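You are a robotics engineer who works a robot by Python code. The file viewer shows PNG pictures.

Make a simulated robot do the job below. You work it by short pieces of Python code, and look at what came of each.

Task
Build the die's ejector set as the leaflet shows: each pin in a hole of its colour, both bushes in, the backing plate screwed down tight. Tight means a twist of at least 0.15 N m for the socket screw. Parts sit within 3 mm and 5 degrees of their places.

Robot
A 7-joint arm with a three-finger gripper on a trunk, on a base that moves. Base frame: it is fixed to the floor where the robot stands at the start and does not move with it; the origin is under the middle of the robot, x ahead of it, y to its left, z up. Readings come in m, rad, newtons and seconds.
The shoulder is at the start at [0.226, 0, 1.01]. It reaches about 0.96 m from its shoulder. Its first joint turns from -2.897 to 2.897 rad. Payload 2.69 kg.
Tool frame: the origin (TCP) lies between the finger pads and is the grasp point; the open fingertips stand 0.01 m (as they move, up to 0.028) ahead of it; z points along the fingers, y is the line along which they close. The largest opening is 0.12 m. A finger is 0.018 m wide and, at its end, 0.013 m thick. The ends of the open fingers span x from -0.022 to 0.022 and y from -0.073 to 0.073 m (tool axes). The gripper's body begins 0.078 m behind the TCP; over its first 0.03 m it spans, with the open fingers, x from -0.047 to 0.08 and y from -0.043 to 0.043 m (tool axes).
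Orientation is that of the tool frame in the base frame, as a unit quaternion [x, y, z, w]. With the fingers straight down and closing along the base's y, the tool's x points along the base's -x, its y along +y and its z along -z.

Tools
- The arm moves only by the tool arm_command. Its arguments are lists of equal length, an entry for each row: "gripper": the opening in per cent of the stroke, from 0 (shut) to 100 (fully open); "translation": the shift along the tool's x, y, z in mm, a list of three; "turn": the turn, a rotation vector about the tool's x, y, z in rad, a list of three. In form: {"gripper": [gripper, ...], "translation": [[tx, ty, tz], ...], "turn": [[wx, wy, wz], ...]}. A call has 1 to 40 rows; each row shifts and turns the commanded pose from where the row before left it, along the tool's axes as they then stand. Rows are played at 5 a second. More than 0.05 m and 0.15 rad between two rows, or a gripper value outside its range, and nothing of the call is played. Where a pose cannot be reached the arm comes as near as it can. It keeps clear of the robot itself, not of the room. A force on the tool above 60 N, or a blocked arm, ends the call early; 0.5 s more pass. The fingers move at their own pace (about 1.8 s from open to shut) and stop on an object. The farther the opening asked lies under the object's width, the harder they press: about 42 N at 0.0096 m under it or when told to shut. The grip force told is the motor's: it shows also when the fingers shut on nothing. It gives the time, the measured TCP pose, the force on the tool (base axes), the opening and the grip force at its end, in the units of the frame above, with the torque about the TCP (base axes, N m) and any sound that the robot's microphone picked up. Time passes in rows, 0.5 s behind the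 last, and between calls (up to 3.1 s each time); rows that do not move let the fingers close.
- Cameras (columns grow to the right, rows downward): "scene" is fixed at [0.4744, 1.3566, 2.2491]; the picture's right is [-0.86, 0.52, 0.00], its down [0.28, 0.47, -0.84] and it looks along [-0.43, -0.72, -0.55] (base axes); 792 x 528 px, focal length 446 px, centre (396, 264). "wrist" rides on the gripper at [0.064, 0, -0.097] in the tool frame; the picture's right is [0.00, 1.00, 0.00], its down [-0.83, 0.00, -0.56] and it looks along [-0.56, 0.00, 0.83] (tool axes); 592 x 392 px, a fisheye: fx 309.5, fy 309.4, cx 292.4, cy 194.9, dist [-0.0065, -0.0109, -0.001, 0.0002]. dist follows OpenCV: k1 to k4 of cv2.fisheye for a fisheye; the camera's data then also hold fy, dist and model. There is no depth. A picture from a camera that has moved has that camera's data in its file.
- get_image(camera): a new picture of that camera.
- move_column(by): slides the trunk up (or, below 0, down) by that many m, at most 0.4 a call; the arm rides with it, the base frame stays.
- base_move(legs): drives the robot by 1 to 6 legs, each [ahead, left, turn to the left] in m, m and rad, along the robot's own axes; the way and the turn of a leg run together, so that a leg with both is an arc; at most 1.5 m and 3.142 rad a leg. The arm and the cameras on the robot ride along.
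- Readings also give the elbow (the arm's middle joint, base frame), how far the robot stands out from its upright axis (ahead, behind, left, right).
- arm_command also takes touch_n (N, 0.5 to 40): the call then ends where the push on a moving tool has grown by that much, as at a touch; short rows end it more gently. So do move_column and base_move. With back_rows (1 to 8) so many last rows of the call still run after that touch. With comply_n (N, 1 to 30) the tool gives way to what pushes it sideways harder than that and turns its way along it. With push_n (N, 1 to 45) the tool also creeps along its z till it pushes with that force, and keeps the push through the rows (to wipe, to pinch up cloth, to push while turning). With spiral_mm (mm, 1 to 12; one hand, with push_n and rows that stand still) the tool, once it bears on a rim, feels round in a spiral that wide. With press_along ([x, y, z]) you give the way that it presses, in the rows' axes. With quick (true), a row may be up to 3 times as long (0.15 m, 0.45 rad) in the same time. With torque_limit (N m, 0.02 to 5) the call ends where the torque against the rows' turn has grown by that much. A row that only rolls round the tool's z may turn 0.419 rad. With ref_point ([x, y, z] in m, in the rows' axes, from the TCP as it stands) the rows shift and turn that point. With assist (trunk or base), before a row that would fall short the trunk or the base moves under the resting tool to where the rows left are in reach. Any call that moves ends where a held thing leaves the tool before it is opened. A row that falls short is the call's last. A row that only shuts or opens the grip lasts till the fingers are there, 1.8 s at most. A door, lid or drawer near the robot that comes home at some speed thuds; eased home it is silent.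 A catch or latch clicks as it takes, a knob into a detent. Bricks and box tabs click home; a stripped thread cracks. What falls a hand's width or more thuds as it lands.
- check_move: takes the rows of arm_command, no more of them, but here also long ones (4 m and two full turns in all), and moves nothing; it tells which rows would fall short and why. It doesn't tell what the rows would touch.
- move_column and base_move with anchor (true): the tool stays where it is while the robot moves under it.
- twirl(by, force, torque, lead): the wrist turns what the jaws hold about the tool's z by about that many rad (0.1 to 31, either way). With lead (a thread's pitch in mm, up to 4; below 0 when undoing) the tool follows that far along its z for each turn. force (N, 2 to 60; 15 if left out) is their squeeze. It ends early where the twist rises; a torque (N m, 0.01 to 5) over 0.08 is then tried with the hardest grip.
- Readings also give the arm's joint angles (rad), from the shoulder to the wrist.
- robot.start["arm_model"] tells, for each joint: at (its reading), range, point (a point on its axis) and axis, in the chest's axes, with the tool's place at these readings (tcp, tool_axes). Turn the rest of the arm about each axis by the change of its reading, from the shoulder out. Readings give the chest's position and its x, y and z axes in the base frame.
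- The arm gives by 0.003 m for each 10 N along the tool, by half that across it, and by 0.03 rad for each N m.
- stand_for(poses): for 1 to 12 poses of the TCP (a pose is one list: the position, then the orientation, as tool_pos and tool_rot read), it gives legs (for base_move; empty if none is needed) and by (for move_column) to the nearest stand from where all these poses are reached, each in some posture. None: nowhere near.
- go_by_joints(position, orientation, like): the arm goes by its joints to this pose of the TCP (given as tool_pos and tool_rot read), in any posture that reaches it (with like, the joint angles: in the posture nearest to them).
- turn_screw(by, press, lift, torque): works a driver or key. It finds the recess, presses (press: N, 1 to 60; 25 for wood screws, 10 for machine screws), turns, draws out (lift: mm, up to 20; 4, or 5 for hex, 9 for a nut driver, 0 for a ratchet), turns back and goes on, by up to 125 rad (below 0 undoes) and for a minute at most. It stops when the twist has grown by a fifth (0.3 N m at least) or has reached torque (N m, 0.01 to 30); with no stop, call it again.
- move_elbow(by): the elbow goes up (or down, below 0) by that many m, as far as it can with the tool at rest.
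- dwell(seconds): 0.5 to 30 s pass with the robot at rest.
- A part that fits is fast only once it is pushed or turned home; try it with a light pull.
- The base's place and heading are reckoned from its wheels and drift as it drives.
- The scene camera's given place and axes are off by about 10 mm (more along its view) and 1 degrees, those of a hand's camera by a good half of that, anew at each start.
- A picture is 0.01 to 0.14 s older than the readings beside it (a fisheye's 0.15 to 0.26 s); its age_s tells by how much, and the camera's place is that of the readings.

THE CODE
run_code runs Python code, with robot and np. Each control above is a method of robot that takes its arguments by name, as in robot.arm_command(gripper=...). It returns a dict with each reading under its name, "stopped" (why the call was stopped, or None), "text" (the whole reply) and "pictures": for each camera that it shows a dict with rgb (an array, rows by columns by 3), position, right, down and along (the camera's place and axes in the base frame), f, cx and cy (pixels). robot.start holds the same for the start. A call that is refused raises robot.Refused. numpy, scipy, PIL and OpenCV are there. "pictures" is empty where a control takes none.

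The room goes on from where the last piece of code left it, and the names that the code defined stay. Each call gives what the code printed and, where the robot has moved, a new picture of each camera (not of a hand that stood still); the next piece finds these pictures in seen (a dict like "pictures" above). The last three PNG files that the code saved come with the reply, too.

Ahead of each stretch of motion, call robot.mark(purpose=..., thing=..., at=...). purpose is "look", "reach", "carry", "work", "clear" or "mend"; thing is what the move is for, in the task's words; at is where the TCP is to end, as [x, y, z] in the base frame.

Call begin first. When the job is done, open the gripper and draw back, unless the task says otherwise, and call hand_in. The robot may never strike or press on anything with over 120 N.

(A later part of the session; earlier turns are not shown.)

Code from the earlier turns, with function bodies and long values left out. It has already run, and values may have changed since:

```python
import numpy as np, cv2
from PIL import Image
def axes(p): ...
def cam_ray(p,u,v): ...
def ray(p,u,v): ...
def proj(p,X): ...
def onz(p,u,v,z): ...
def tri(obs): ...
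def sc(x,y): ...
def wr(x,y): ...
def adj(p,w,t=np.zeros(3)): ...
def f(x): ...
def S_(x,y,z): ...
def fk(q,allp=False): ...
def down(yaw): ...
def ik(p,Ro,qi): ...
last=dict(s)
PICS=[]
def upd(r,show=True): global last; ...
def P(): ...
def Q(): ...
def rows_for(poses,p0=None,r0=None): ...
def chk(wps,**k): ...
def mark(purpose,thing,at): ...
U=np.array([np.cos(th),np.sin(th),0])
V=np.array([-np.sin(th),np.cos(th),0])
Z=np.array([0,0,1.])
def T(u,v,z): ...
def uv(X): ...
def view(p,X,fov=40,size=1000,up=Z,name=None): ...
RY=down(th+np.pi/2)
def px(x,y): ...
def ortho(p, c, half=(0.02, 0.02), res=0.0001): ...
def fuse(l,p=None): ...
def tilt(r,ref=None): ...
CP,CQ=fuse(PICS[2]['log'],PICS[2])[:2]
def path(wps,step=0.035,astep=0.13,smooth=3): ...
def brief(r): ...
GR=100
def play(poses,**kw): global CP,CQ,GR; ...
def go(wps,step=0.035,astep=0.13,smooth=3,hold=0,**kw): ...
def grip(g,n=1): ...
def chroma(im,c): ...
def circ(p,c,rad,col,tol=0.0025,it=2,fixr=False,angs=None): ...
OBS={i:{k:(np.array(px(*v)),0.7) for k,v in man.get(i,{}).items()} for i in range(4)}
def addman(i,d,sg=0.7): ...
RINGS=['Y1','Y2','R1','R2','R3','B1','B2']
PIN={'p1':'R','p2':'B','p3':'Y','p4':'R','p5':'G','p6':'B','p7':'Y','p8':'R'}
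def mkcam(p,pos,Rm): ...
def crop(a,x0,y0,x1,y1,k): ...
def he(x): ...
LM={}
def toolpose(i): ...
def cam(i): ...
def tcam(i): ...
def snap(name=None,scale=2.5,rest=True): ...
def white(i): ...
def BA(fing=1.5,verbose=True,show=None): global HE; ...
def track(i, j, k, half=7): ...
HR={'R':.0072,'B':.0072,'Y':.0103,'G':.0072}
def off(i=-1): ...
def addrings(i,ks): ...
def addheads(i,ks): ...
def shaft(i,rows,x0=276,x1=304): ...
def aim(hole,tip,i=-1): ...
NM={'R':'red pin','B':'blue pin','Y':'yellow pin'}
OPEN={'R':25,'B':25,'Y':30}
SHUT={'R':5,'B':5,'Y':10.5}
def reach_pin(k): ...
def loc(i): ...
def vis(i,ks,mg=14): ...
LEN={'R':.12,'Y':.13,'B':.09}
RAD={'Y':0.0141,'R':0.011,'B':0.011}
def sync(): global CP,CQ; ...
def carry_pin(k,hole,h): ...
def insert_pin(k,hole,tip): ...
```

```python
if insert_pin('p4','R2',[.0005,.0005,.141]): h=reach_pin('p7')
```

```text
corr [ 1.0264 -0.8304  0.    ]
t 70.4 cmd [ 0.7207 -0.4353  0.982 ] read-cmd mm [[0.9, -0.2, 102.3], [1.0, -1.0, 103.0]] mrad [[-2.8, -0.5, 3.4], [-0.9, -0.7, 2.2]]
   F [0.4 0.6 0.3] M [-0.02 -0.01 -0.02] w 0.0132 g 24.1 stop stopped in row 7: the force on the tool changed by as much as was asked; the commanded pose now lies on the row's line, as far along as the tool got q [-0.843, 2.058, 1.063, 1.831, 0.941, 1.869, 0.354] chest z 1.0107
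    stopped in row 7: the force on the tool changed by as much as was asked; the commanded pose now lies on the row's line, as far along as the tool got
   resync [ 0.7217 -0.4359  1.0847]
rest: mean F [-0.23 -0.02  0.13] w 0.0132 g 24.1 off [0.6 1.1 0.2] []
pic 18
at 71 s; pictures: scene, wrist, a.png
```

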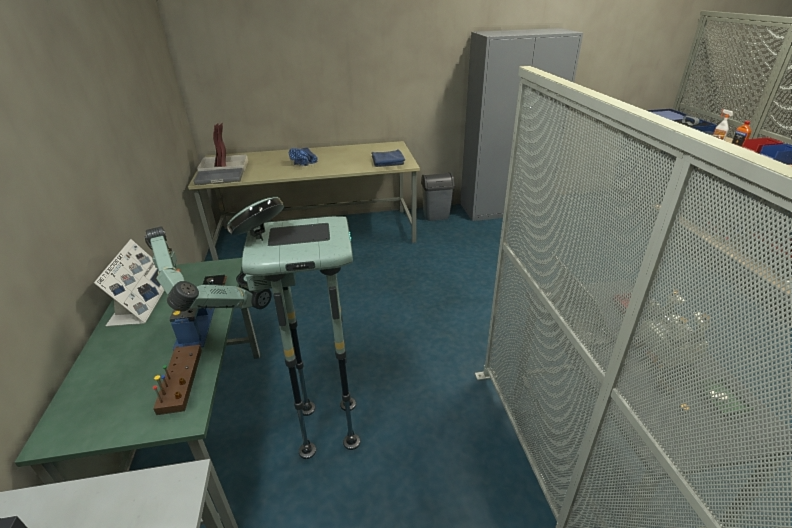

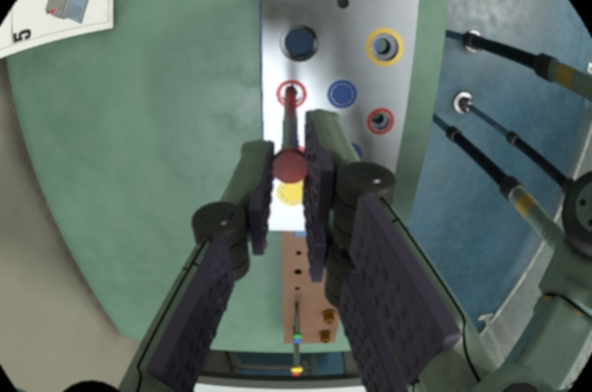

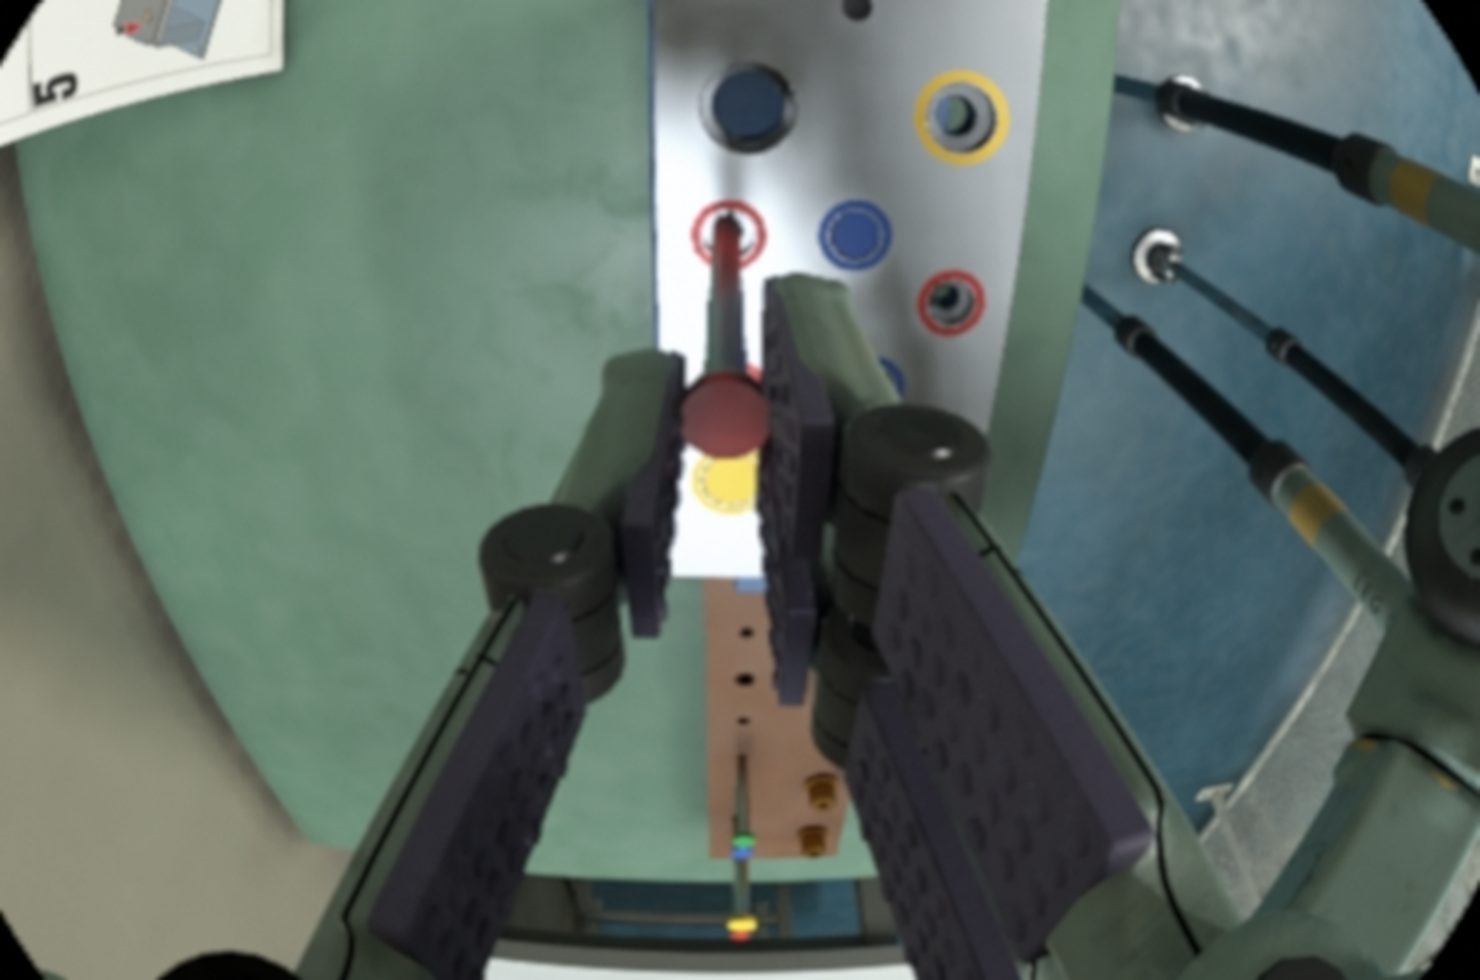

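```python
addrings(-1,vis(-1,RINGS));loc(-1);a,b=toolpose(-1)
print('hole in tool',b.inv().apply(LM['R2']-a)*1000,'tilt',tilt(b),uv(a))
shaft(-1,[96,104,110,120,128,138])
Image.fromarray(np.hstack([crop(PICS[j]['rgb'],260,65,320,195,9) for j in(17,18)])).save('b.png')
```

```text
Y1 [0.3 1.2] 14.04 0.06 | R1 [0.4 1.1] 11.01 0.07 | R2 [0.4 1.3] 11.11 0.17 | B1 [0.3 1.1] 10.92 0.1 | 
loc [-0.3 -1.1 -0.1] [-0.4  0.2 -0. ] res 0.9
hole in tool [ -0.0078   1.3929 132.7143] tilt [-0.0014  0.0021  0.0039] [ 0.7219 -0.4356  1.0845]
96 284.75 295.4 y,z [  0.7 127. ] dia 7.51
104 280.85 295.5 y,z [ -0.6 107.2] dia 9.47
110 284.0 295.55 y,z [ 0.4 94.4] dia 7.03
120 282.7 296.9 y,z [ 0.4 76.3] dia 7.89
128 282.35 296.8 y,z [ 0.2 63.9] dia 7.51
138 282.25 297.3 y,z [ 0.3 50.6] dia 7.24
at 71 s; pictures: b.png
```

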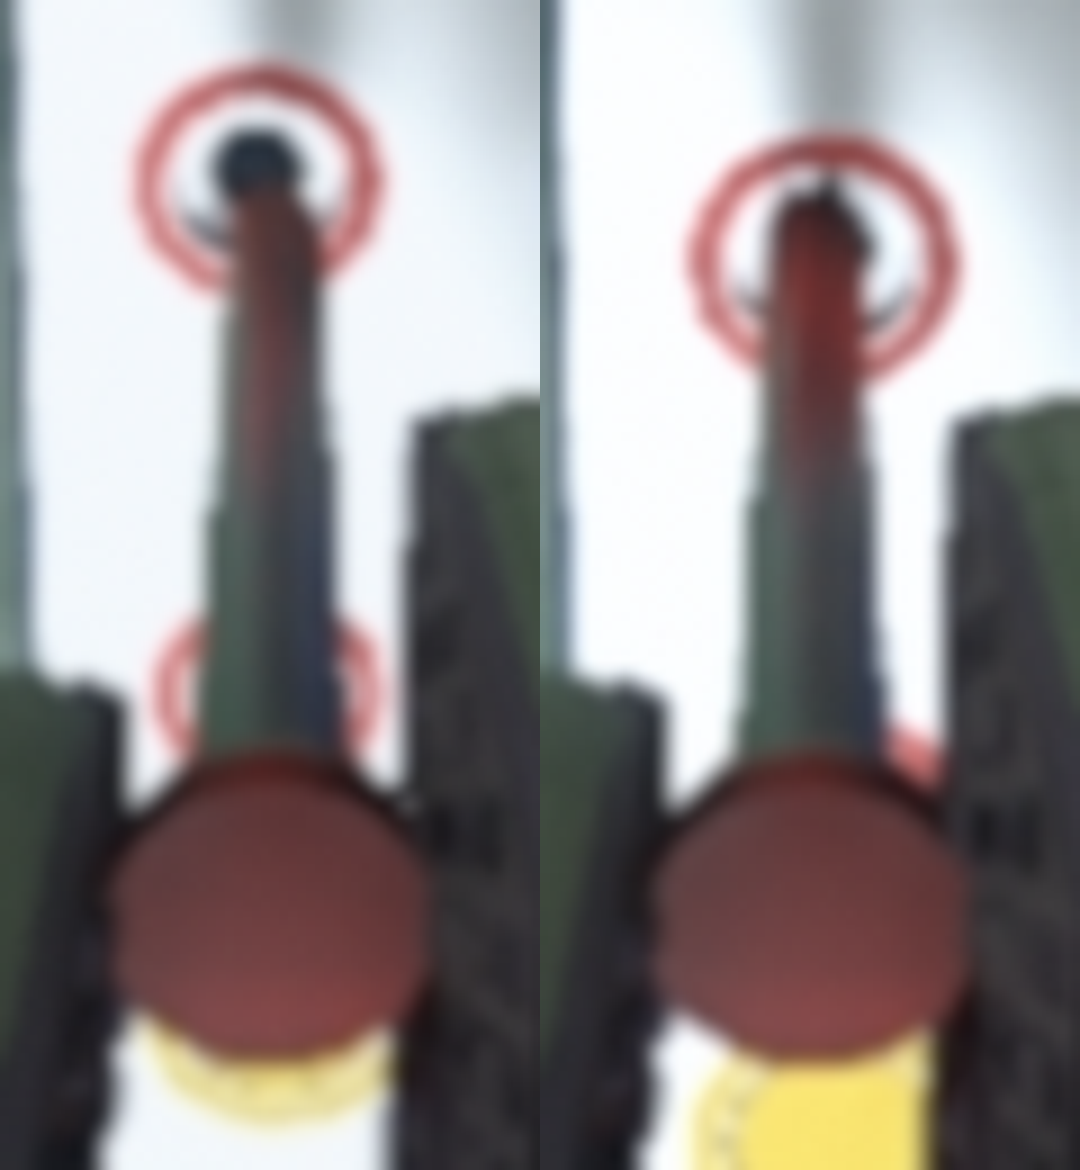

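```python
def insert_pin(k,hole,tip,purpose='carry'):
    c_=PIN[k];g=SHUT[c_];sync();q=CQ
    c=np.r_[(LM[hole]-q.apply(tip))[:2],CP[2]];print('corr',uv(c-CP)*1000)
    e=np.r_[(LM[hole]-q.apply([0,.0004,.03]))[:2],.982]
    mark(purpose,NM[c_],e)
    n=int(np.ceil((c[2]-e[2])/.005));ps=[(c,q,g)]
    for j in range(1,n+1):
        w=np.clip((j-3)/(n-3),0,1);ps.append((np.r_[(c*(1-w)+e*w)[:2],c[2]+(e[2]-c[2])*j/n],q,g))
    r=play(ps,touch_n=5)
    if r['stopped']:
        snap();addrings(-1,vis(-1,RINGS));loc(-1);a,b=toolpose(-1);print('hole in tool',b.inv().apply(LM[hole]-a)*1000)
        Image.fromarray(crop(PICS[-1]['rgb'],250,65,330,195,8)).save('b.png');return False
    mark('clear',NM[c_],CP)
    grip(OPEN[c_]);p=snap()
    Image.fromarray(crop(p['rgb'],220,100,360,220,4)).save('c.png')
    addrings(-1,vis(-1,RINGS,30)+[hole]);loc(-1);sync()
    c1,r1,e1=circ(cam(-1),LM[hole],RAD[c_],c_,tol=.0015,it=3);c2,r2,e2=circ(cam(-1),c1,HR[c_]-.0003,c_,tol=.0008,it=3)
    print('ring',r1,e1,'head',r2,e2,'offset mm',uv(c2-c1)*1000)
    return np.linalg.norm(c2-c1)<.0007 and e1<.2 and e2<.2
if insert_pin('p4','R2',[.0003,.0005,.139],'mend'): h=reach_pin('p7')
```

```text
corr [-0.8806  0.3131  0.    ]
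t 75.8 cmd [ 0.7207 -0.4358  0.982 ] read-cmd mm [[0.6, 0.1, -0.3], [0.3, 0.5, -0.2]] mrad [[-0.3, -1.0, -2.2], [1.0, -1.4, -0.8]]
   F [ 0.   0.2 -0.7] M [ 0.01  0.02 -0.03] w 0.013 g 24.1 stop None q [-0.874, 1.93, 1.201, 2.04, 1.079, 1.714, 0.298] chest z 1.0108
t 76.5 cmd [ 0.7207 -0.4358  0.982 ] read-cmd mm [[0.7, 0.0, -0.3], [0.6, 0.5, -0.1]] mrad [[-0.3, -1.0, -2.2], [0.5, -1.4, 0.1]]
   F [-0.  -0.2 -0.3] M [-0.04 -0.03 -0.01] w 0.0295 g 0.0 stop None q [-0.874, 1.93, 1.201, 2.039, 1.079, 1.714, 0.298] chest z 1.0108
    mean force: [-0.27, 0.35, 0.09]
rest: mean F [-0.01 -0.07  0.15] w 0.0295 g 0.2 off [ 0.5  0.2 -0.3] []
pic 19
Y1 [0.2 0.2] 14.06 0.04 | R1 [0.2 0.2] 10.93 0.07 | R2 [0.4 0.1] 10.81 0.07 | 
loc [-0.4 -0.  -0.2] [ 0.1 -0.3  0.6] res 1.2
ring 0.010798581986863358 0.0754922109531925 head 0.006874750142691193 0.05785189416457873 offset mm [ 0.0926 -0.2086  0.    ]
t 81.2 cmd [0.7048 0.0435 0.9537] read-cmd mm [[1.4, -0.3, 1.2], [0.4, -0.2, 1.4]] mrad [[0.5, -2.8, 0.6], [2.9, -1.5, 3.2]]
   F [-0.3 -1.2 -0.1] M [ 0.   -0.01  0.06] w 0.0354 g 0.0 stop None q [-1.656, 1.845, 1.374, 1.595, 1.29, 1.752, 1.576] chest z 1.0112
rest: mean F [ 0.24 -0.17  0.02] w 0.0354 g 0.0 off [ 0.8 -0.5  1.4] []
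pic 20
head in tool mm [ 0.2  0.3 21.3] 0.01018880079738538 0.21162883869013435
at 82 s; pictures: scene, wrist, c.png
```

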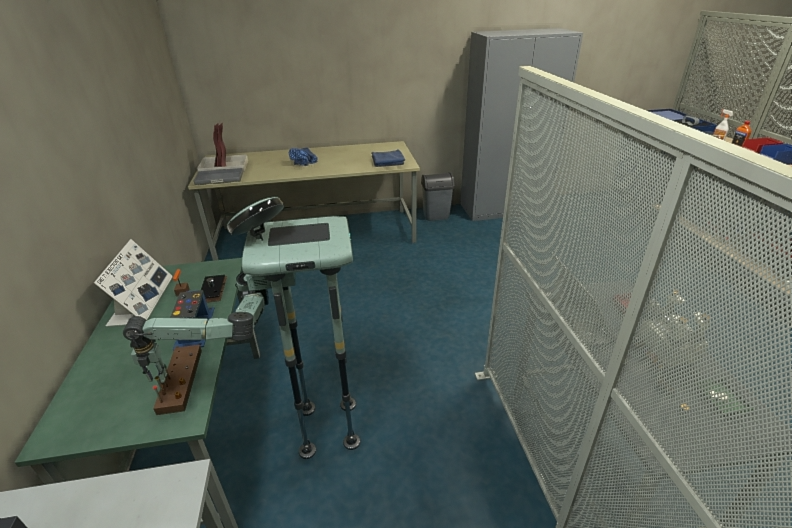

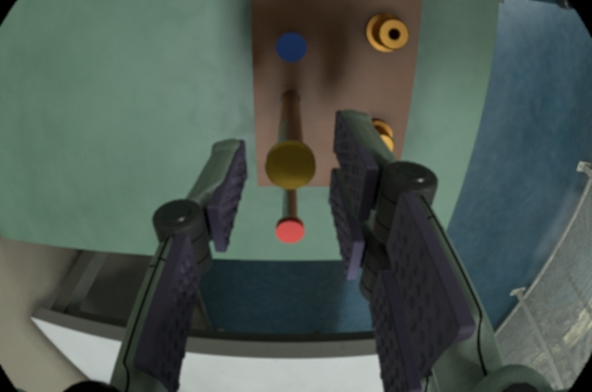

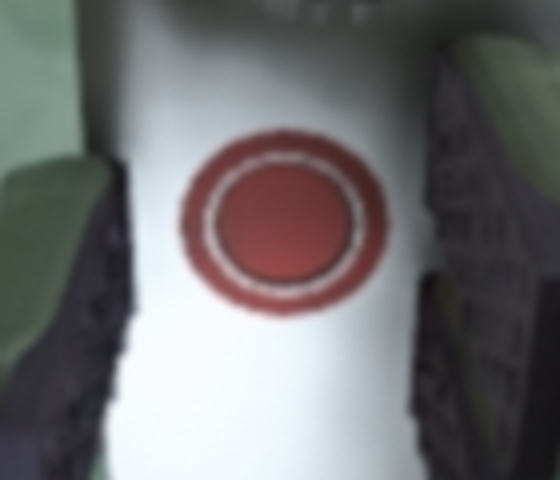

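```python
addheads(20,['p6','p7','p8'])
def carry_pin(k,hole,h):
    sync();q=CQ
    c=PIN[k];g=SHUT[c];d=CQ.apply(h-[0,.0003,.020])
    if np.linalg.norm(d[:2])>.0008 or abs(d[2])>.0015: play([(CP+d,q,GR),(CP+d,q,g)])
    else: grip(g)
    assert last['grip_force']>15 and last['width']>g*.0012+.003
    H=LM[hole];mark('carry',NM[c],H+Z*.03)
    a=CP.copy();z=H[2]+.02+LEN[c]+.016;tgt=np.r_[H[:2],z]
    w=[(a+Z*.04,q,g,.016)]
    if a@V>-.06: w+=[(np.r_[a[:2],.907+.02+LEN[c]+.035],RY,g,.03)]
    else: w+=[(a+Z*.065,RY,g,.025)]
    go(w+[(T(a@U,-.25,z+.004),RY,g,.04),(tgt+Z*.002,RY,g),(tgt-Z*.012,RY,g,.006)])
    p=snap();addrings(-1,vis(-1,RINGS));loc(-1);sync();a,b=toolpose(-1)
    print('hole in tool',b.inv().apply(H-a)*1000,'tilt',tilt(b))
    tc=tcam(-1);im=crop(p['rgb'],240,55,340,195,7).copy();rs={'R':.0035,'B':.0035,'Y':.0055}[c];an=np.linspace(0,2*np.pi,20)
    for zz,rr in((.02+LEN[c],rs),(.02,HR[c])):
        for q in (proj(tc,np.c_[rr*np.cos(an),.0004+rr*np.sin(an),np.full(20,zz)])+.5-[240,55])*7: cv2.circle(im,tuple(int(x) for x in q),1,(0,255,0),-1)
    Image.fromarray(im).save('b.png')
carry_pin('p7','Y1',h)
shaft(-1,[100,105,112,120,128,135],272,306)
```

```text
p6 [ 0.6 -1.1] 7.17 0.07 | p7 [ 0.3 -0.5] 10.19 0.21 | p8 [-0.1 -0.5] 7.32 0.07 | 
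t 82.7 cmd [0.7054 0.0433 0.955 ] read-cmd mm [[0.9, 0.0, 0.1], [-0.2, 0.0, 0.0]] mrad [[-1.1, -0.9, -0.2], [1.3, 0.4, 1.3]]
   F [ 0.2  1.1 -0.6] M [ 0.01  0.01 -0.01] w 0.0192 g 23.4 stop None q [-1.656, 1.845, 1.374, 1.595, 1.29, 1.752, 1.576] chest z 1.0112
    mean force: [-0.08, 0.09, -0.27]
Traceback (most recent call last):
  File "code32", line 21, in <module>
    carry_pin('p7','Y1',h)
    ~~~~~~~~~^^^^^^^^^^^^^
  File "code32", line 14, in carry_pin
    go(w+[(T(a@U,-.25,z+.004),RY,g,.04),(tgt+Z*.002,RY,g),(tgt-Z*.012,RY,g,.006)])
    ~~^^^^^^^^^^^^^^^^^^^^^^^^^^^^^^^^^^^^^^^^^^^^^^^^^^^^^^^^^^^^^^^^^^^^^^^^^^^^
  File "code10", line 47, in go
    if 'every row is in reach' not in t: raise Exception(t)
                                         ^^^^^^^^^^^^^^^^^^
Exception: would fall short: row 8, 9, 10, 11, 12, 13, 14 (row 8: the arm would meet the robot's body; short by 0.013 m and 0.0 rad; another posture of the arm reaches the last pose; with assist the robot looks for a place from which the rows are in reach)
at 83 s; pictures: scene, wrist
```

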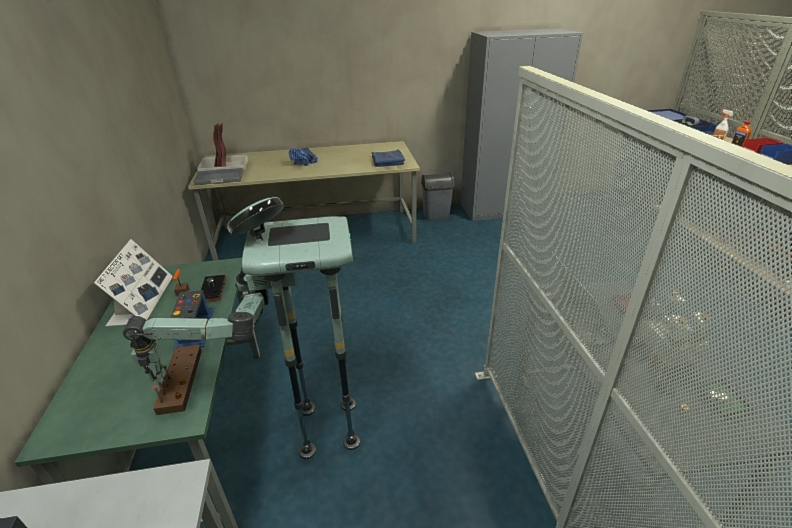

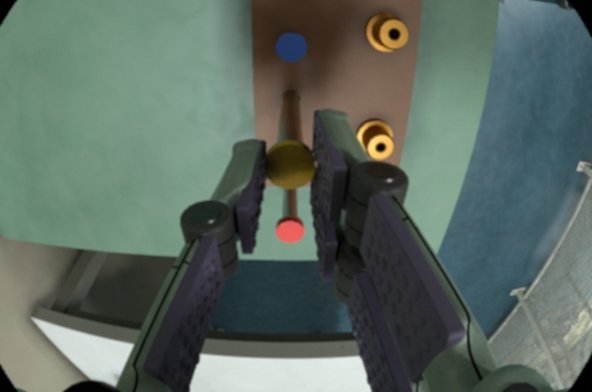

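```python
def grip_pin(k,h):
    sync();q=CQ
    c=PIN[k];g=SHUT[c];d=CQ.apply(h-[0,.0003,.020])
    if np.linalg.norm(d[:2])>.0008 or abs(d[2])>.0015: play([(CP+d,q,GR),(CP+d,q,g)])
    else: grip(g)
    assert last['grip_force']>15 and last['width']>g*.0012+.003
def ok(w,**k):
    t=robot.check_move(**rows_for(path(w,**k),CP,CQ))['text']
    if 'every row is in reach' not in t: print(t)
    return 'every row is in reach' in t
def carry_pin(k,hole):
    c=PIN[k];g=SHUT[c];q=CQ
    H=LM[hole];mark('carry',NM[c],H+Z*.03)
    a=CP.copy();z=H[2]+.02+LEN[c]+.016;tgt=np.r_[H[:2],z]
    for du in(.035,.05,.07):
        w=[(a+Z*.045,q,g,.016),(a+Z*.06,RY,g,.02),(a+Z*.075+U*du-V*.015,RY,g,.025),(T(a@U+du,-.255,z+.002),RY,g,.04),(tgt+Z*.002,RY,g),(tgt-Z*.012,RY,g,.006)]
        if ok(w): break
    go(w)
    p=snap();addrings(-1,vis(-1,RINGS));loc(-1);sync();a,b=toolpose(-1)
    print('hole in tool',b.inv().apply(H-a)*1000,'tilt',tilt(b))
    tc=tcam(-1);im=crop(p['rgb'],240,55,340,195,7).copy();rs={'R':.0035,'B':.0035,'Y':.0055}[c];an=np.linspace(0,2*np.pi,20)
    for zz,rr in((.02+LEN[c],rs),(.02,HR[c])):
        for q in (proj(tc,np.c_[rr*np.cos(an),.0004+rr*np.sin(an),np.full(20,zz)])+.5-[240,55])*7: cv2.circle(im,tuple(int(x) for x in q),1,(0,255,0),-1)
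    Image.fromarray(im).save('b.png')
p=snap(rest=False);IB=len(PICS)-1
carry_pin('p7','Y1')
shaft(-1,[100,105,112,120,128,135],272,306)
```

```text
pic 21
t 87.9 cmd [ 0.6545 -0.4751  1.1058] read-cmd mm [[-1.8, -0.0, -0.4], [-1.3, -0.4, 0.3]] mrad [[0.5, -2.8, 1.7], [3.2, -2.9, 2.7]]
   F [-0.6  0.7 -1.3] M [ 0.   -0.01 -0.03] w 0.0192 g 23.5 stop None q [-0.791, 2.1, 0.944, 1.925, 0.826, 1.878, 0.14] chest z 1.0111
rest: mean F [ 0.37 -0.09 -0.86] w 0.0192 g 23.3 off [-1.8 -0.2 -0.1] []
pic 22
Y1 [-0.3  0.5] 14.0 0.08 | R2 [-0.5  0.5] 11.15 0.12 | 
loc [ 0.3 -0.5  0.2] [-0.2 -0.3 -0.2] res 0.8
hole in tool [  0.0192  -1.305  154.119 ] tilt [ 0.0013 -0.0023  0.0018]
100 281.0 299.1 y,z [  0.6 116.7] dia 12.21
105 281.05 299.4 y,z [  0.7 105. ] dia 11.75
112 279.9 299.6 y,z [ 0.4 90.5] dia 11.77
120 279.75 300.55 y,z [ 0.6 76.3] dia 11.56
128 278.45 301.0 y,z [ 0.3 63.9] dia 11.72
135 278.3 301.75 y,z [ 0.4 54.4] dia 11.54
at 88 s; pictures: scene, wrist, b.png
```

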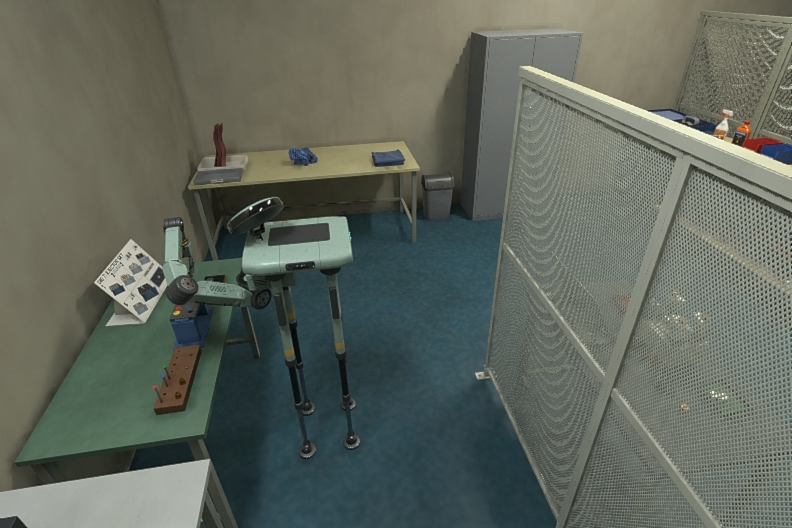

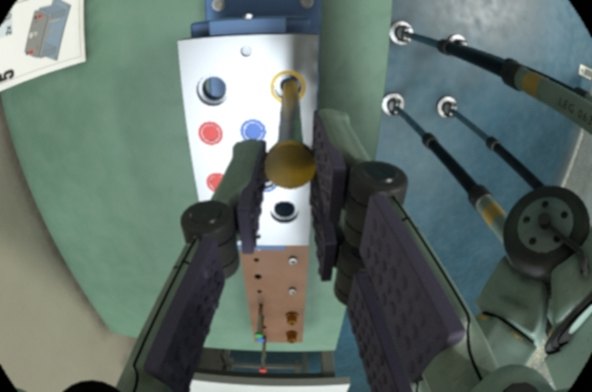

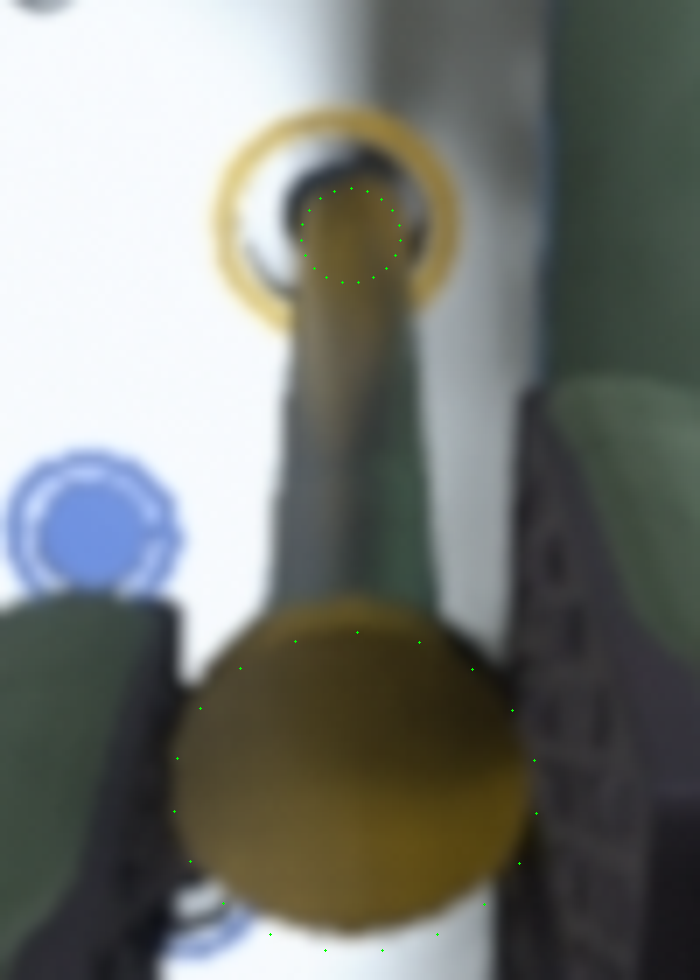

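```python
if insert_pin('p7','Y1',[.0003,.0006,.1525]): h=reach_pin('p8')
```

```text
corr [1.9083 0.2864 0.    ]
t 94.0 cmd [ 0.6548 -0.4751  0.982 ] read-cmd mm [[-0.1, 0.9, 0.9], [-0.4, 0.6, -1.0]] mrad [[-0.8, -0.5, -1.2], [2.3, 2.3, -0.1]]
   F [ 0.1  0.2 -0.8] M [ 0.01 -0.02  0.02] w 0.0192 g 23.8 stop None q [-0.817, 1.955, 1.131, 2.189, 1.004, 1.679, 0.08] chest z 1.0111
t 94.8 cmd [ 0.6548 -0.4751  0.982 ] read-cmd mm [[-0.4, 0.9, 1.2], [-0.3, 0.9, -0.4]] mrad [[-0.8, -0.5, -0.1], [1.0, 0.8, 1.1]]
   F [-0.5 -0.3  1.2] M [ 0.02 -0.   -0.02] w 0.0364 g 0.1 stop None q [-0.819, 1.955, 1.129, 2.189, 1.004, 1.679, 0.08] chest z 1.0111
    mean force: [0.01, 0.14, 0.7]
rest: mean F [-0.94  0.12  1.14] w 0.0364 g 0.1 off [-0.4  0.9  0.4] []
pic 23
R2 [-0.4  1. ] 11.47 0.18 | Y1 [-0.3  0.8] 13.99 0.09 | 
loc [ 0.4 -0.8 -0.1] [-0.2  0.1 -0.6] res 0.5
ring 0.013977473280460173 0.0833601542358979 head 0.009821462973966829 0.04227289568754486 offset mm [ 0.0504 -0.1519  0.    ]
t 99.8 cmd [0.705  0.0862 0.9437] read-cmd mm [[1.4, 0.1, -3.1], [1.4, 0.8, -2.8]] mrad [[-3.3, 2.2, -3.8], [-2.6, 2.0, -3.5]]
   F [ 0.1 -0.1 -0.1] M [-0.    0.01 -0.01] w 0.0303 g 0.0 stop None q [-1.627, 1.791, 1.382, 1.464, 1.365, 1.78, 1.695] chest z 1.0103
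rest: mean F [-0.06  0.33 -0.16] w 0.0303 g 0.0 off [ 1.5  0.4 -2.6] []
pic 24
head in tool mm [ 2.6  1.9 17.2] 0.0073728920578483605 0.2758417521698537
at 100 s; pictures: scene, wrist, c.png
```

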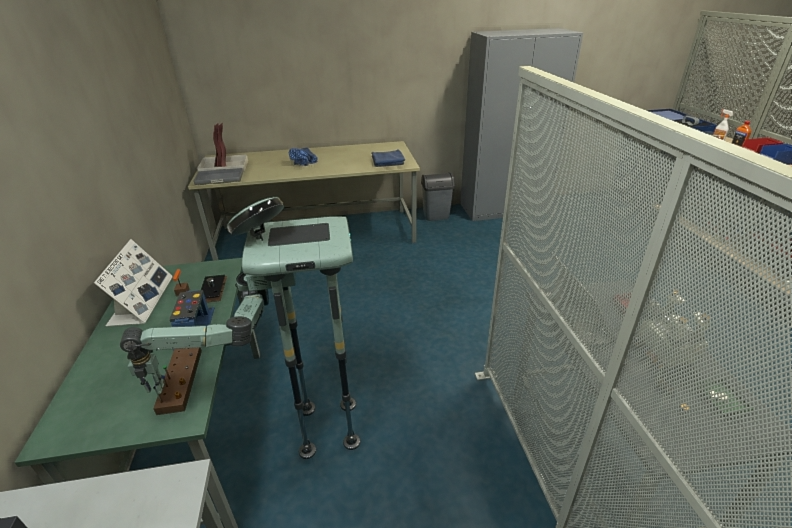

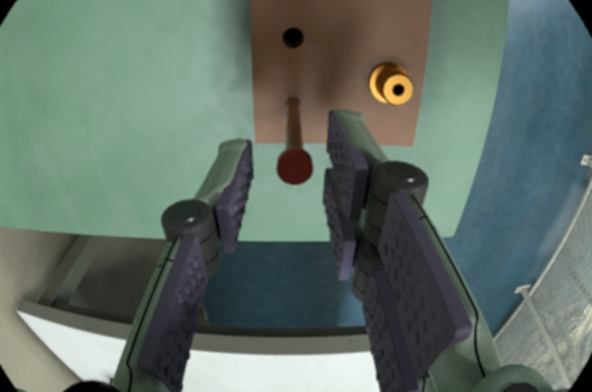

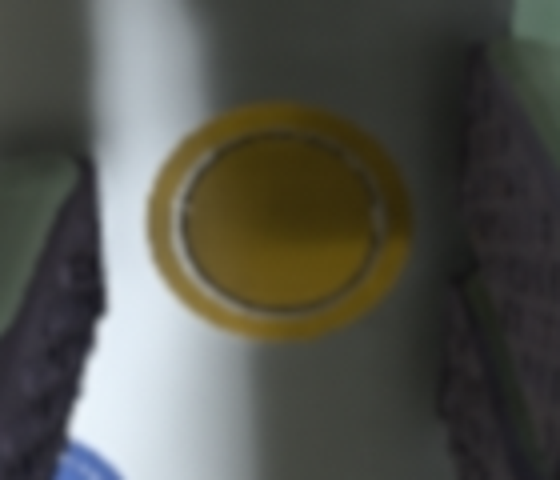

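```python
grip_pin('p8',np.array([.0018,.0019,.0175]))
carry_pin('p8','R1')
shaft(-1,[100,105,112,120,128,135])
```

```text
t 101.7 cmd [0.705  0.0848 0.9434] read-cmd mm [[-0.6, -0.4, -0.4], [0.9, -0.8, 0.1]] mrad [[-0.0, 1.6, 2.8], [0.5, 0.1, -0.5]]
   F [ 1.  -0.1 -0.5] M [0.01 0.03 0.  ] w 0.0129 g 25.0 stop None q [-1.63, 1.794, 1.377, 1.473, 1.36, 1.782, 1.688] chest z 1.0103
t 106.8 cmd [ 0.6512 -0.4171  1.0958] read-cmd mm [[-0.5, -0.1, -0.9], [0.5, -0.5, 0.5]] mrad [[-0.5, 2.8, -3.8], [1.1, 1.1, -2.5]]
   F [ 0.1 -1.   0.2] M [-0.01  0.02 -0.01] w 0.0129 g 25.3 stop None q [-1.0, 2.08, 0.908, 1.997, 0.801, 1.864, 0.279] chest z 1.0102
rest: mean F [-0.45  0.05 -0.58] w 0.0129 g 24.9 off [-0.5 -0.9 -0.6] []
pic 25
Y1 [-0.6 -0.4] 14.0 0.06 | R1 [-0.4 -0.5] 11.01 0.07 | R2 [-0.8 -0.5] 10.98 0.05 | R3 [-0.8 -0.7] 11.07 0.08 | B1 [-0.5 -0.6] 11.13 0.07 | B2 [-0.5 -0.7] 11.16 0.1 | 
loc [0.4 0.3 0.7] [ 0.3 -0.5  0.3] res 0.6
hole in tool [ -0.5629   0.4005 144.2472] tilt [-0.0003  0.0012 -0.0029]
100 279.9 299.55 y,z [  0.4 116.6] dia 13.26
105 284.65 295.55 y,z [  0.6 105. ] dia 6.98
112 283.95 296.65 y,z [ 0.7 90.5] dia 7.59
120 283.95 296.85 y,z [ 0.7 76.3] dia 7.17
128 282.6 296.85 y,z [ 0.3 63.9] dia 7.4
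135 282.35 297.75 y,z [ 0.4 54.4] dia 7.58
at 107 s; pictures: scene, wrist, b.png
```

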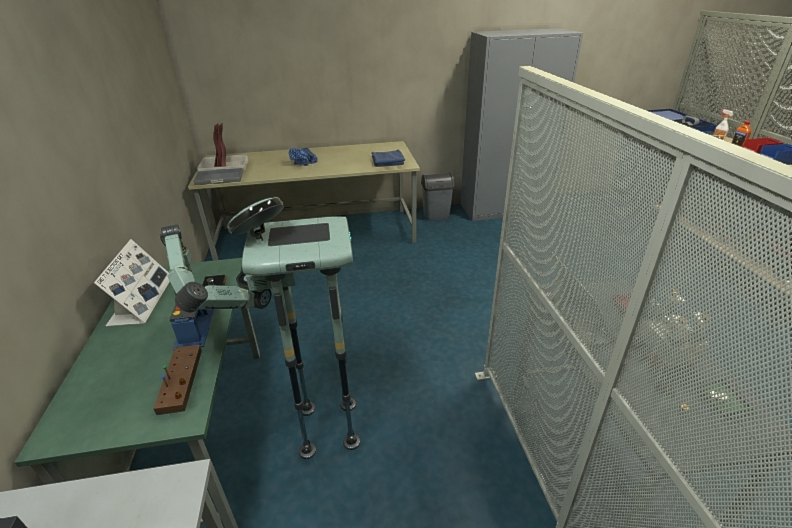

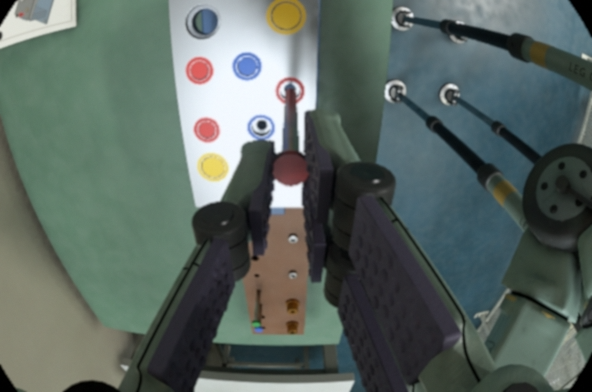

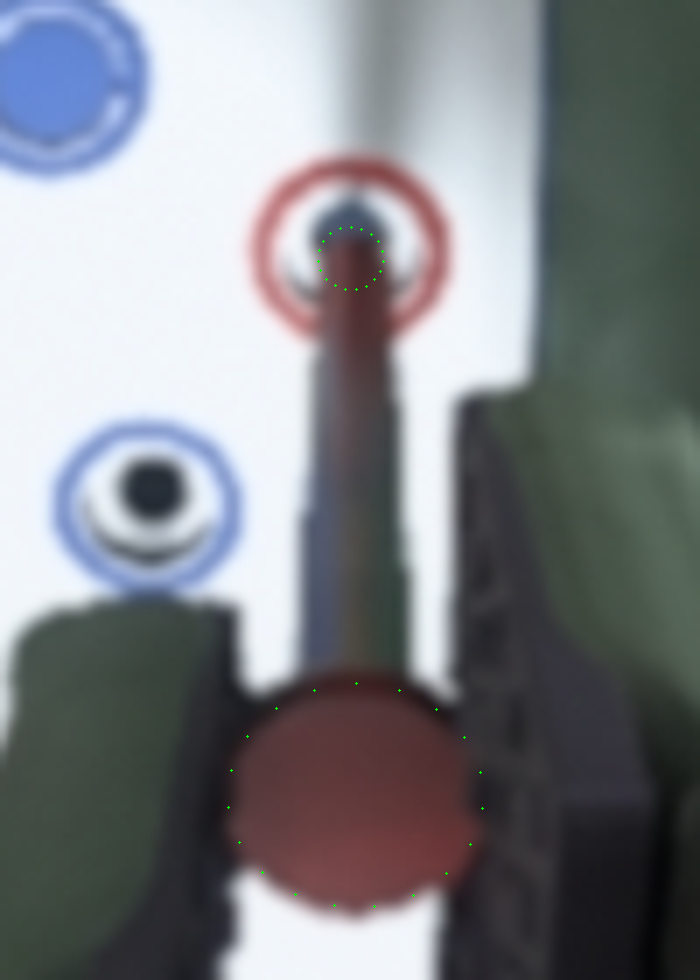

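```python
if insert_pin('p8','R1',[-.0007,.0006,.139]): h=reach_pin('p6')
```

```text
corr [ 0.1926 -0.1393  0.    ]
t 112.6 cmd [ 0.6517 -0.4171  0.982 ] read-cmd mm [[-0.4, 0.1, -0.8], [-1.8, -1.1, -1.9]] mrad [[0.3, -1.2, -0.9], [1.7, -0.1, -1.9]]
   F [0.2 1.5 0.2] M [0.06 0.   0.01] w 0.0127 g 24.7 stop None q [-1.021, 1.948, 1.087, 2.248, 0.974, 1.679, 0.222] chest z 1.0097
t 113.4 cmd [ 0.6517 -0.4171  0.982 ] read-cmd mm [[-0.8, -1.1, -0.6], [-1.9, -2.5, -1.0]] mrad [[0.3, -1.2, -0.9], [-0.5, -0.6, 1.2]]
   F [-0.8  0.4  3.6] M [-0.01 -0.08  0.03] w 0.03 g 0.0 stop None q [-1.019, 1.95, 1.086, 2.246, 0.972, 1.677, 0.218] chest z 1.0097
    mean force: [0.18, 0.31, 1.31]
rest: mean F [-0.53 -0.21  2.59] w 0.03 g 0.1 off [-1.3 -1.8 -0.8] []
pic 26
R2 [-0.4  0.1] 10.96 0.03 | R3 [-0.4 -0.1] 10.96 0.07 | B1 [-0.3  0.1] 10.98 0.07 | R1 [-0.2  0. ] 10.79 0.06 | 
loc [ 0.2 -0.2  0.3] [ 0.1 -0.1 -0.2] res 0.3
ring 0.010816910246061455 0.06398752290366541 head 0.006864508395734376 0.060222951549766035 offset mm [ 0.0233 -0.0796  0.    ]
t 118.2 cmd [0.7047 0.0017 0.9138] read-cmd mm [[-1.0, 1.1, -0.9], [-1.5, 0.2, -0.9]] mrad [[2.8, 0.5, 3.4], [-0.4, 1.3, 4.9]]
   F [-0.1 -0.7 -0.1] M [ 0.   -0.01  0.02] w 0.03 g 0.0 stop None q [-1.672, 1.775, 1.388, 1.761, 1.333, 1.709, 1.442] chest z 1.0117
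rest: mean F [ 0.07  0.16 -0.17] w 0.03 g 0.1 off [-1.1  0.6 -0.4] []
pic 27
head in tool mm [ 2.4 -1.2 19.2] 0.007295448983279659 0.3673995776199707
at 119 s; pictures: scene, wrist, c.png
```

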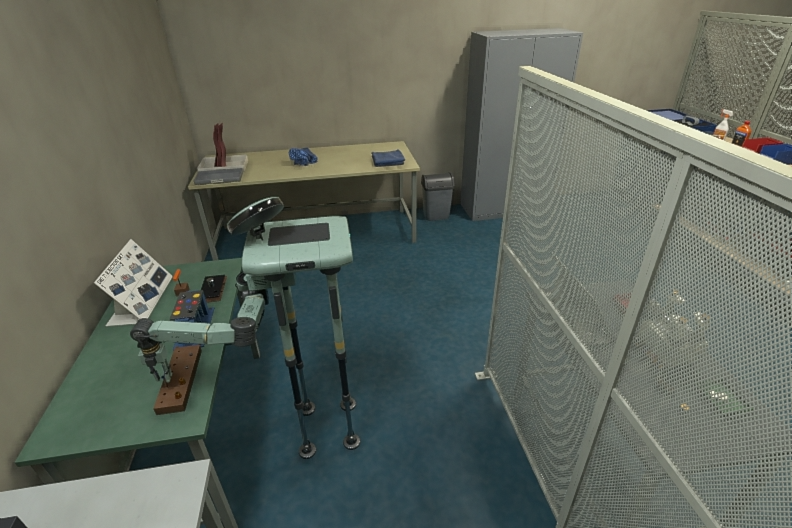

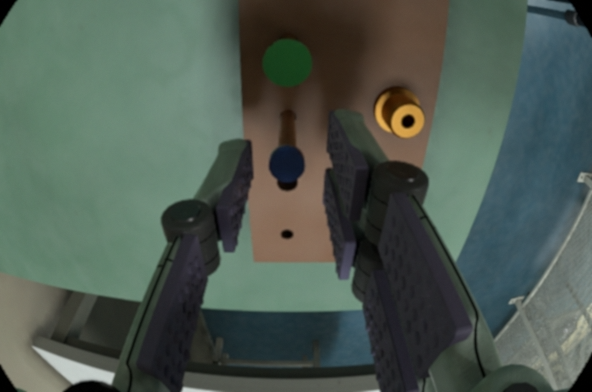

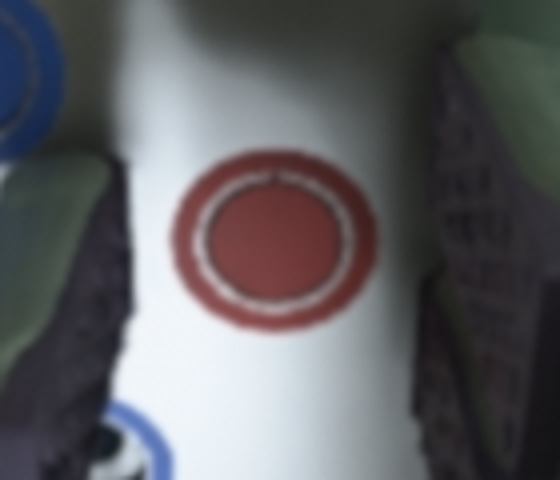

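```python
grip_pin('p6',np.array([.0015,-.0012,.0196]))
carry_pin('p6','B2')
shaft(-1,[112,120,124,128,135,140])
```

```text
t 120.0 cmd [0.7054 0.0013 0.9134] read-cmd mm [[-0.5, -0.3, 0.1], [-1.0, -1.0, -0.0]] mrad [[1.6, 0.8, -1.2], [0.5, 0.2, 1.3]]
   F [-0.5  0.2 -0.4] M [-0.01  0.04 -0.01] w 0.0127 g 24.0 stop None q [-1.669, 1.777, 1.388, 1.763, 1.333, 1.707, 1.436] chest z 1.0117
t 124.7 cmd [ 0.6741 -0.387   1.0658] read-cmd mm [[-1.4, 0.0, 1.1], [-0.7, 0.4, -0.1]] mrad [[0.0, -0.0, -1.0], [1.3, -0.7, -2.3]]
   F [0.1 0.1 0. ] M [ 0.   -0.03  0.01] w 0.0127 g 24.7 stop None q [-1.079, 2.037, 0.974, 2.032, 0.869, 1.824, 0.382] chest z 1.0097
rest: mean F [-0.03  0.25 -0.14] w 0.0127 g 24.2 off [-1.   0.2  0.6] []
pic 28
R1 [-0.1 -0.1] 10.97 0.07 | R2 [-0.2  0.1] 10.92 0.04 | R3 [-0.3 -0. ] 10.92 0.05 | B1 [-0.2  0. ] 10.99 0.09 | B2 [-0.2  0.2] 11.4 0.21 | 
loc [ 0.2 -0.   0.2] [-0.1 -0.1 -0.4] res 1.2
hole in tool [  0.1728  -0.6677 114.2671] tilt [ 0.0008 -0.0005 -0.0026]
112 277.65 295.8 y,z [-1.4 90.5] dia 10.84
120 282.45 295.6 y,z [-0.1 76.3] dia 7.31
124 282.45 303.4 y,z [ 2.  69.9] dia 11.25
128 282.4 296.9 y,z [ 0.3 63.9] dia 7.53
135 282.15 296.8 y,z [ 0.1 54.4] dia 7.21
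140 281.1 299.25 y,z [ 0.5 48.2] dia 8.61
at 125 s; pictures: scene, wrist, b.png
```

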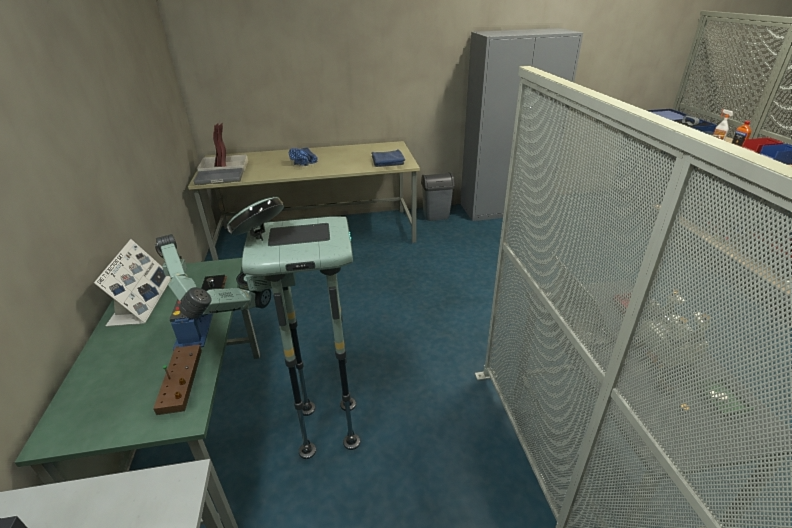

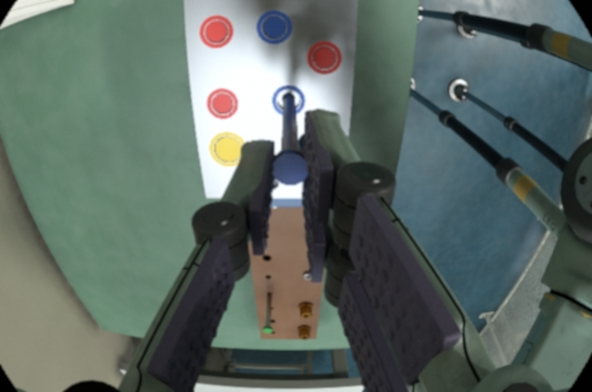

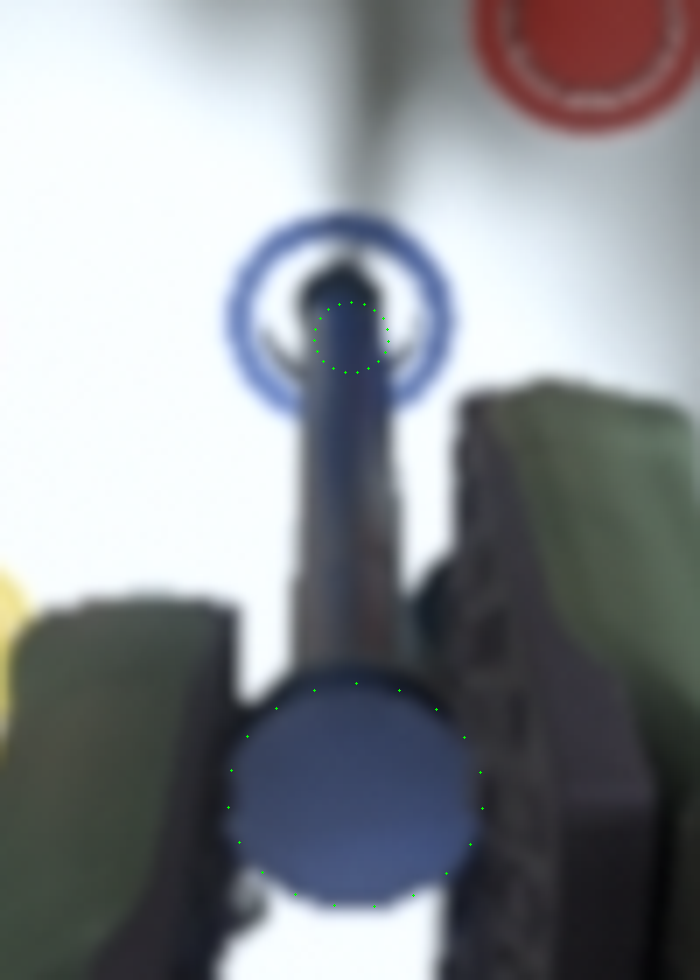

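```python
import inspect
_play=play
def play(ps,**kw):
    if 'touch_n' in kw and abs(ps[-1][0][2]-.982)<1e-6: ps[-1][0][2]=.9835
    return _play(ps,**kw)
print(insert_pin('p6','B2',[.0001,-.0003,.11]))
play=_play
for k,js in(('u1',(20,27)),('u2',(21,24))):
    for j in js:
        c,rad,e=circ(cam(j),LM[k],.004,'K',tol=.0035,it=4);print(k,j,uv(c),rad,e);OBS.setdefault(j,{})[k]=(proj(cam(j),c),.25)
addheads(27,['p5']);addheads(21,['p6','p8'])
addman(24,{'k4':(256*2.5,143*2.5),'k3':(413*2.5,146.5*2.5)},1);addman(27,{'k4':(253.5*2.5,262.5*2.5)},1)
ims=[crop(PICS[j]['rgb'],x-40,y-40,x+40,y+40,6) for j,x,y in((20,388,40),(27,400,112),(24,391,84))]
ims2=[crop(PICS[j]['rgb'],x-40,y-40,x+40,y+40,6) for j,x,y in((13,345,335),(2,259,202),(18,299,43))]
Image.fromarray(np.vstack([np.hstack(ims),np.hstack(ims2)])).save('a.png')
BA(show=RINGS+['u1','u2','k1','k3','H2'])
```

```text
corr [ 0.3698 -0.0702  0.    ]
t 129.1 cmd [ 0.6745 -0.387   0.9835] read-cmd mm [[0.3, -1.7, 1.1], [-0.2, -0.4, 0.5]] mrad [[0.8, -0.6, 1.5], [-0.2, -0.3, -1.1]]
   F [-0.8  0.3  0.3] M [ 0.03  0.01 -0.04] w 0.0127 g 24.4 stop None q [-1.089, 1.944, 1.107, 2.196, 0.997, 1.696, 0.342] chest z 1.0097
t 129.9 cmd [ 0.6745 -0.387   0.9835] read-cmd mm [[0.4, -1.8, 1.1], [-0.2, -0.6, 0.5]] mrad [[0.8, -0.6, 1.5], [-0.1, -0.3, -1.2]]
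   F [ 0.1 -0.3  0.5] M [0.   0.   0.03] w 0.0299 g 0.0 stop None q [-1.089, 1.944, 1.107, 2.196, 0.997, 1.696, 0.342] chest z 1.0097
    mean force: [0.13, 0.36, -0.29]
rest: mean F [0.09 0.06 0.02] w 0.0299 g 0.1 off [ 0.  -1.1  0.8] []
pic 29
R1 [ 0.1 -0.3] 11.0 0.07 | R2 [-0.1 -0.2] 11.0 0.03 | R3 [-0.1 -0.3] 10.87 0.05 | B1 [-0.  -0.2] 11.1 0.05 | B2 [0.3 0.1] 11.04 0.12 | 
loc [-0.   0.1  0.3] [-0.1 -0.1  0.3] res 3.7
ring 0.01106573505974854 0.11468378894836452 head 0.006788344620925466 0.057500948226275536 offset mm [-0.3309 -0.5538  0.    ]
True
u1 20 [ 0.6445 -0.0077  0.8582] 0.003518385184797715 0.04374732511011137
u1 27 [ 0.6442 -0.0071  0.8582] 0.003593283671181261 0.056191437779969516
u2 21 [0.6443 0.0683 0.8582] 0.0033699519648208187 0.09001057196556926
u2 24 [0.6439 0.0673 0.8582] 0.0035130676367193065 0.036618734697390715
p5 [ 0.4 -2.4] 7.36 0.07 | 
p6 [ 0.6 -0.8] 7.27 0.07 | p8 [-0.1 -0.5] 7.33 0.12 | 
HE [-5.93 -0.37  9.13 -0.02 11.75 -0.84] sd [0.33 0.29 0.47 1.04 1.04 0.98] cost 59.24271553443662 304
0 dp [-0.1 -0.8 -0.1] [0.4 0.1 0.1] rms 0.45 {'kb2': [-1.4, -0.2]}
1 dp [-0.7  2.   0. ] [0.2 1.5 2. ] rms 0.33 {}
2 dp [0.  0.1 0. ] [ 0.8  0.2 -5.1] rms 0.32 {}
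3 dp [ 0.4 -3.2  0. ] [-0.5  0.3  0.2] rms 0.23 {}
4 dp [ 0.2 -2.4  6.5] [ 0.3 -0.1 -0.5] rms 0.22 {}
5 dp [0.2 0.3 0.2] [ 0.4 -0.2 -0.2] rms 0.29 {}
6 dp [0.1 0.2 0.2] [ 0.3 -0.1  0.2] rms 0.31 {}
7 dp [-0.2  0.1 -0.1] [-0.1  0.2  0.4] rms 0.27 {}
8 dp [-0.2 -0.3  0.2] [-0.1  0.   0.3] rms 0.06 {}
10 dp [-0.2 -0.5 -0.4] [-0.1 -0.  -0. ] rms 0.1 {}
11 dp [-0.3  0.5 -0. ] [ 0.4  0.3 -0.2] rms 0.06 {}
14 dp [-0.3 -0.1 -0.1] [-0.1  0.2  0.2] rms 0.07 {}
16 dp [0.3 0.1 0.2] [ 0.2 -0.  -0.2] rms 0.2 {}
17 dp [ 0.2 -0.  -0.3] [-0.  -0.3 -0.1] rms 0.06 {}
18 dp [-0.5 -0.9 -0.2] [-0.6  0.3 -0. ] rms 0.07 {}
19 dp [-0.4  0.1 -0.1] [-0.  -0.4  0.6] rms 0.12 {}
20 dp [-0.2  0.  -0.2] [ 0.1  0.  -0.1] rms 0.04 {}
21 dp [-0.2 -0.3 -0. ] [-0.2  0.   0.1] rms 0.06 {}
22 dp [ 0.2 -0.3  0.1] [-0.2 -0.2 -0.3] rms 0.08 {}
23 dp [ 0.3 -0.5 -0.1] [-0.2  0.2 -0.8] rms 0.09 {}
24 dp [0.2 0.4 0. ] [ 0.2 -0.1 -0.1] rms 0.37 {}
25 dp [0.4 0.5 0.5] [ 0.5 -0.5  0.2] rms 0.1 {}
26 dp [0.3 0.  0.2] [ 0.1 -0.1  0. ] rms 0.02 {}
27 dp [-0.1 -0.2 -0.4] [-0.3 -0.   0.2] rms 0.53 {}
28 dp [0.2 0.1 0.1] [ 0.  -0.1 -0.5] rms 0.07 {}
29 dp [-0.   0.3  0.2] [-0.2 -0.2  0.6] rms 0.19 {}
Y1 [ 0.6544 -0.4748  0.9519] [0.3 0.3 0.5]
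R1 [ 0.6512 -0.417   0.9519] [0.3 0.3 0.5]
B1 [ 0.6832 -0.4368  0.9519] [0.3 0.3 0.5]
B2 [ 0.6742 -0.3868  0.952 ] [0.3 0.3 0.5]
R2 [ 0.7201 -0.4357  0.9519] [0.3 0.3 0.5]
R3 [ 0.719  -0.3858  0.9519] [0.3 0.3 0.5]
Y2 [ 0.7179 -0.3508  0.9519] [0.3 0.3 0.6]
H2 [ 0.657  -0.3523  0.9519] [0.5 0.5 0.6]
k1 [ 0.6208 -0.238   0.8367] [0.5 0.5 1. ]
k3 [0.6194 0.1131 0.8367] [0.6 1.1 1. ]
u1 [ 0.6446 -0.0076  0.8588] [0.4 0.4 0.8]
u2 [0.6443 0.0677 0.8588] [0.4 0.6 0.8]
at 130 s; pictures: scene, wrist, c.png, a.png
```

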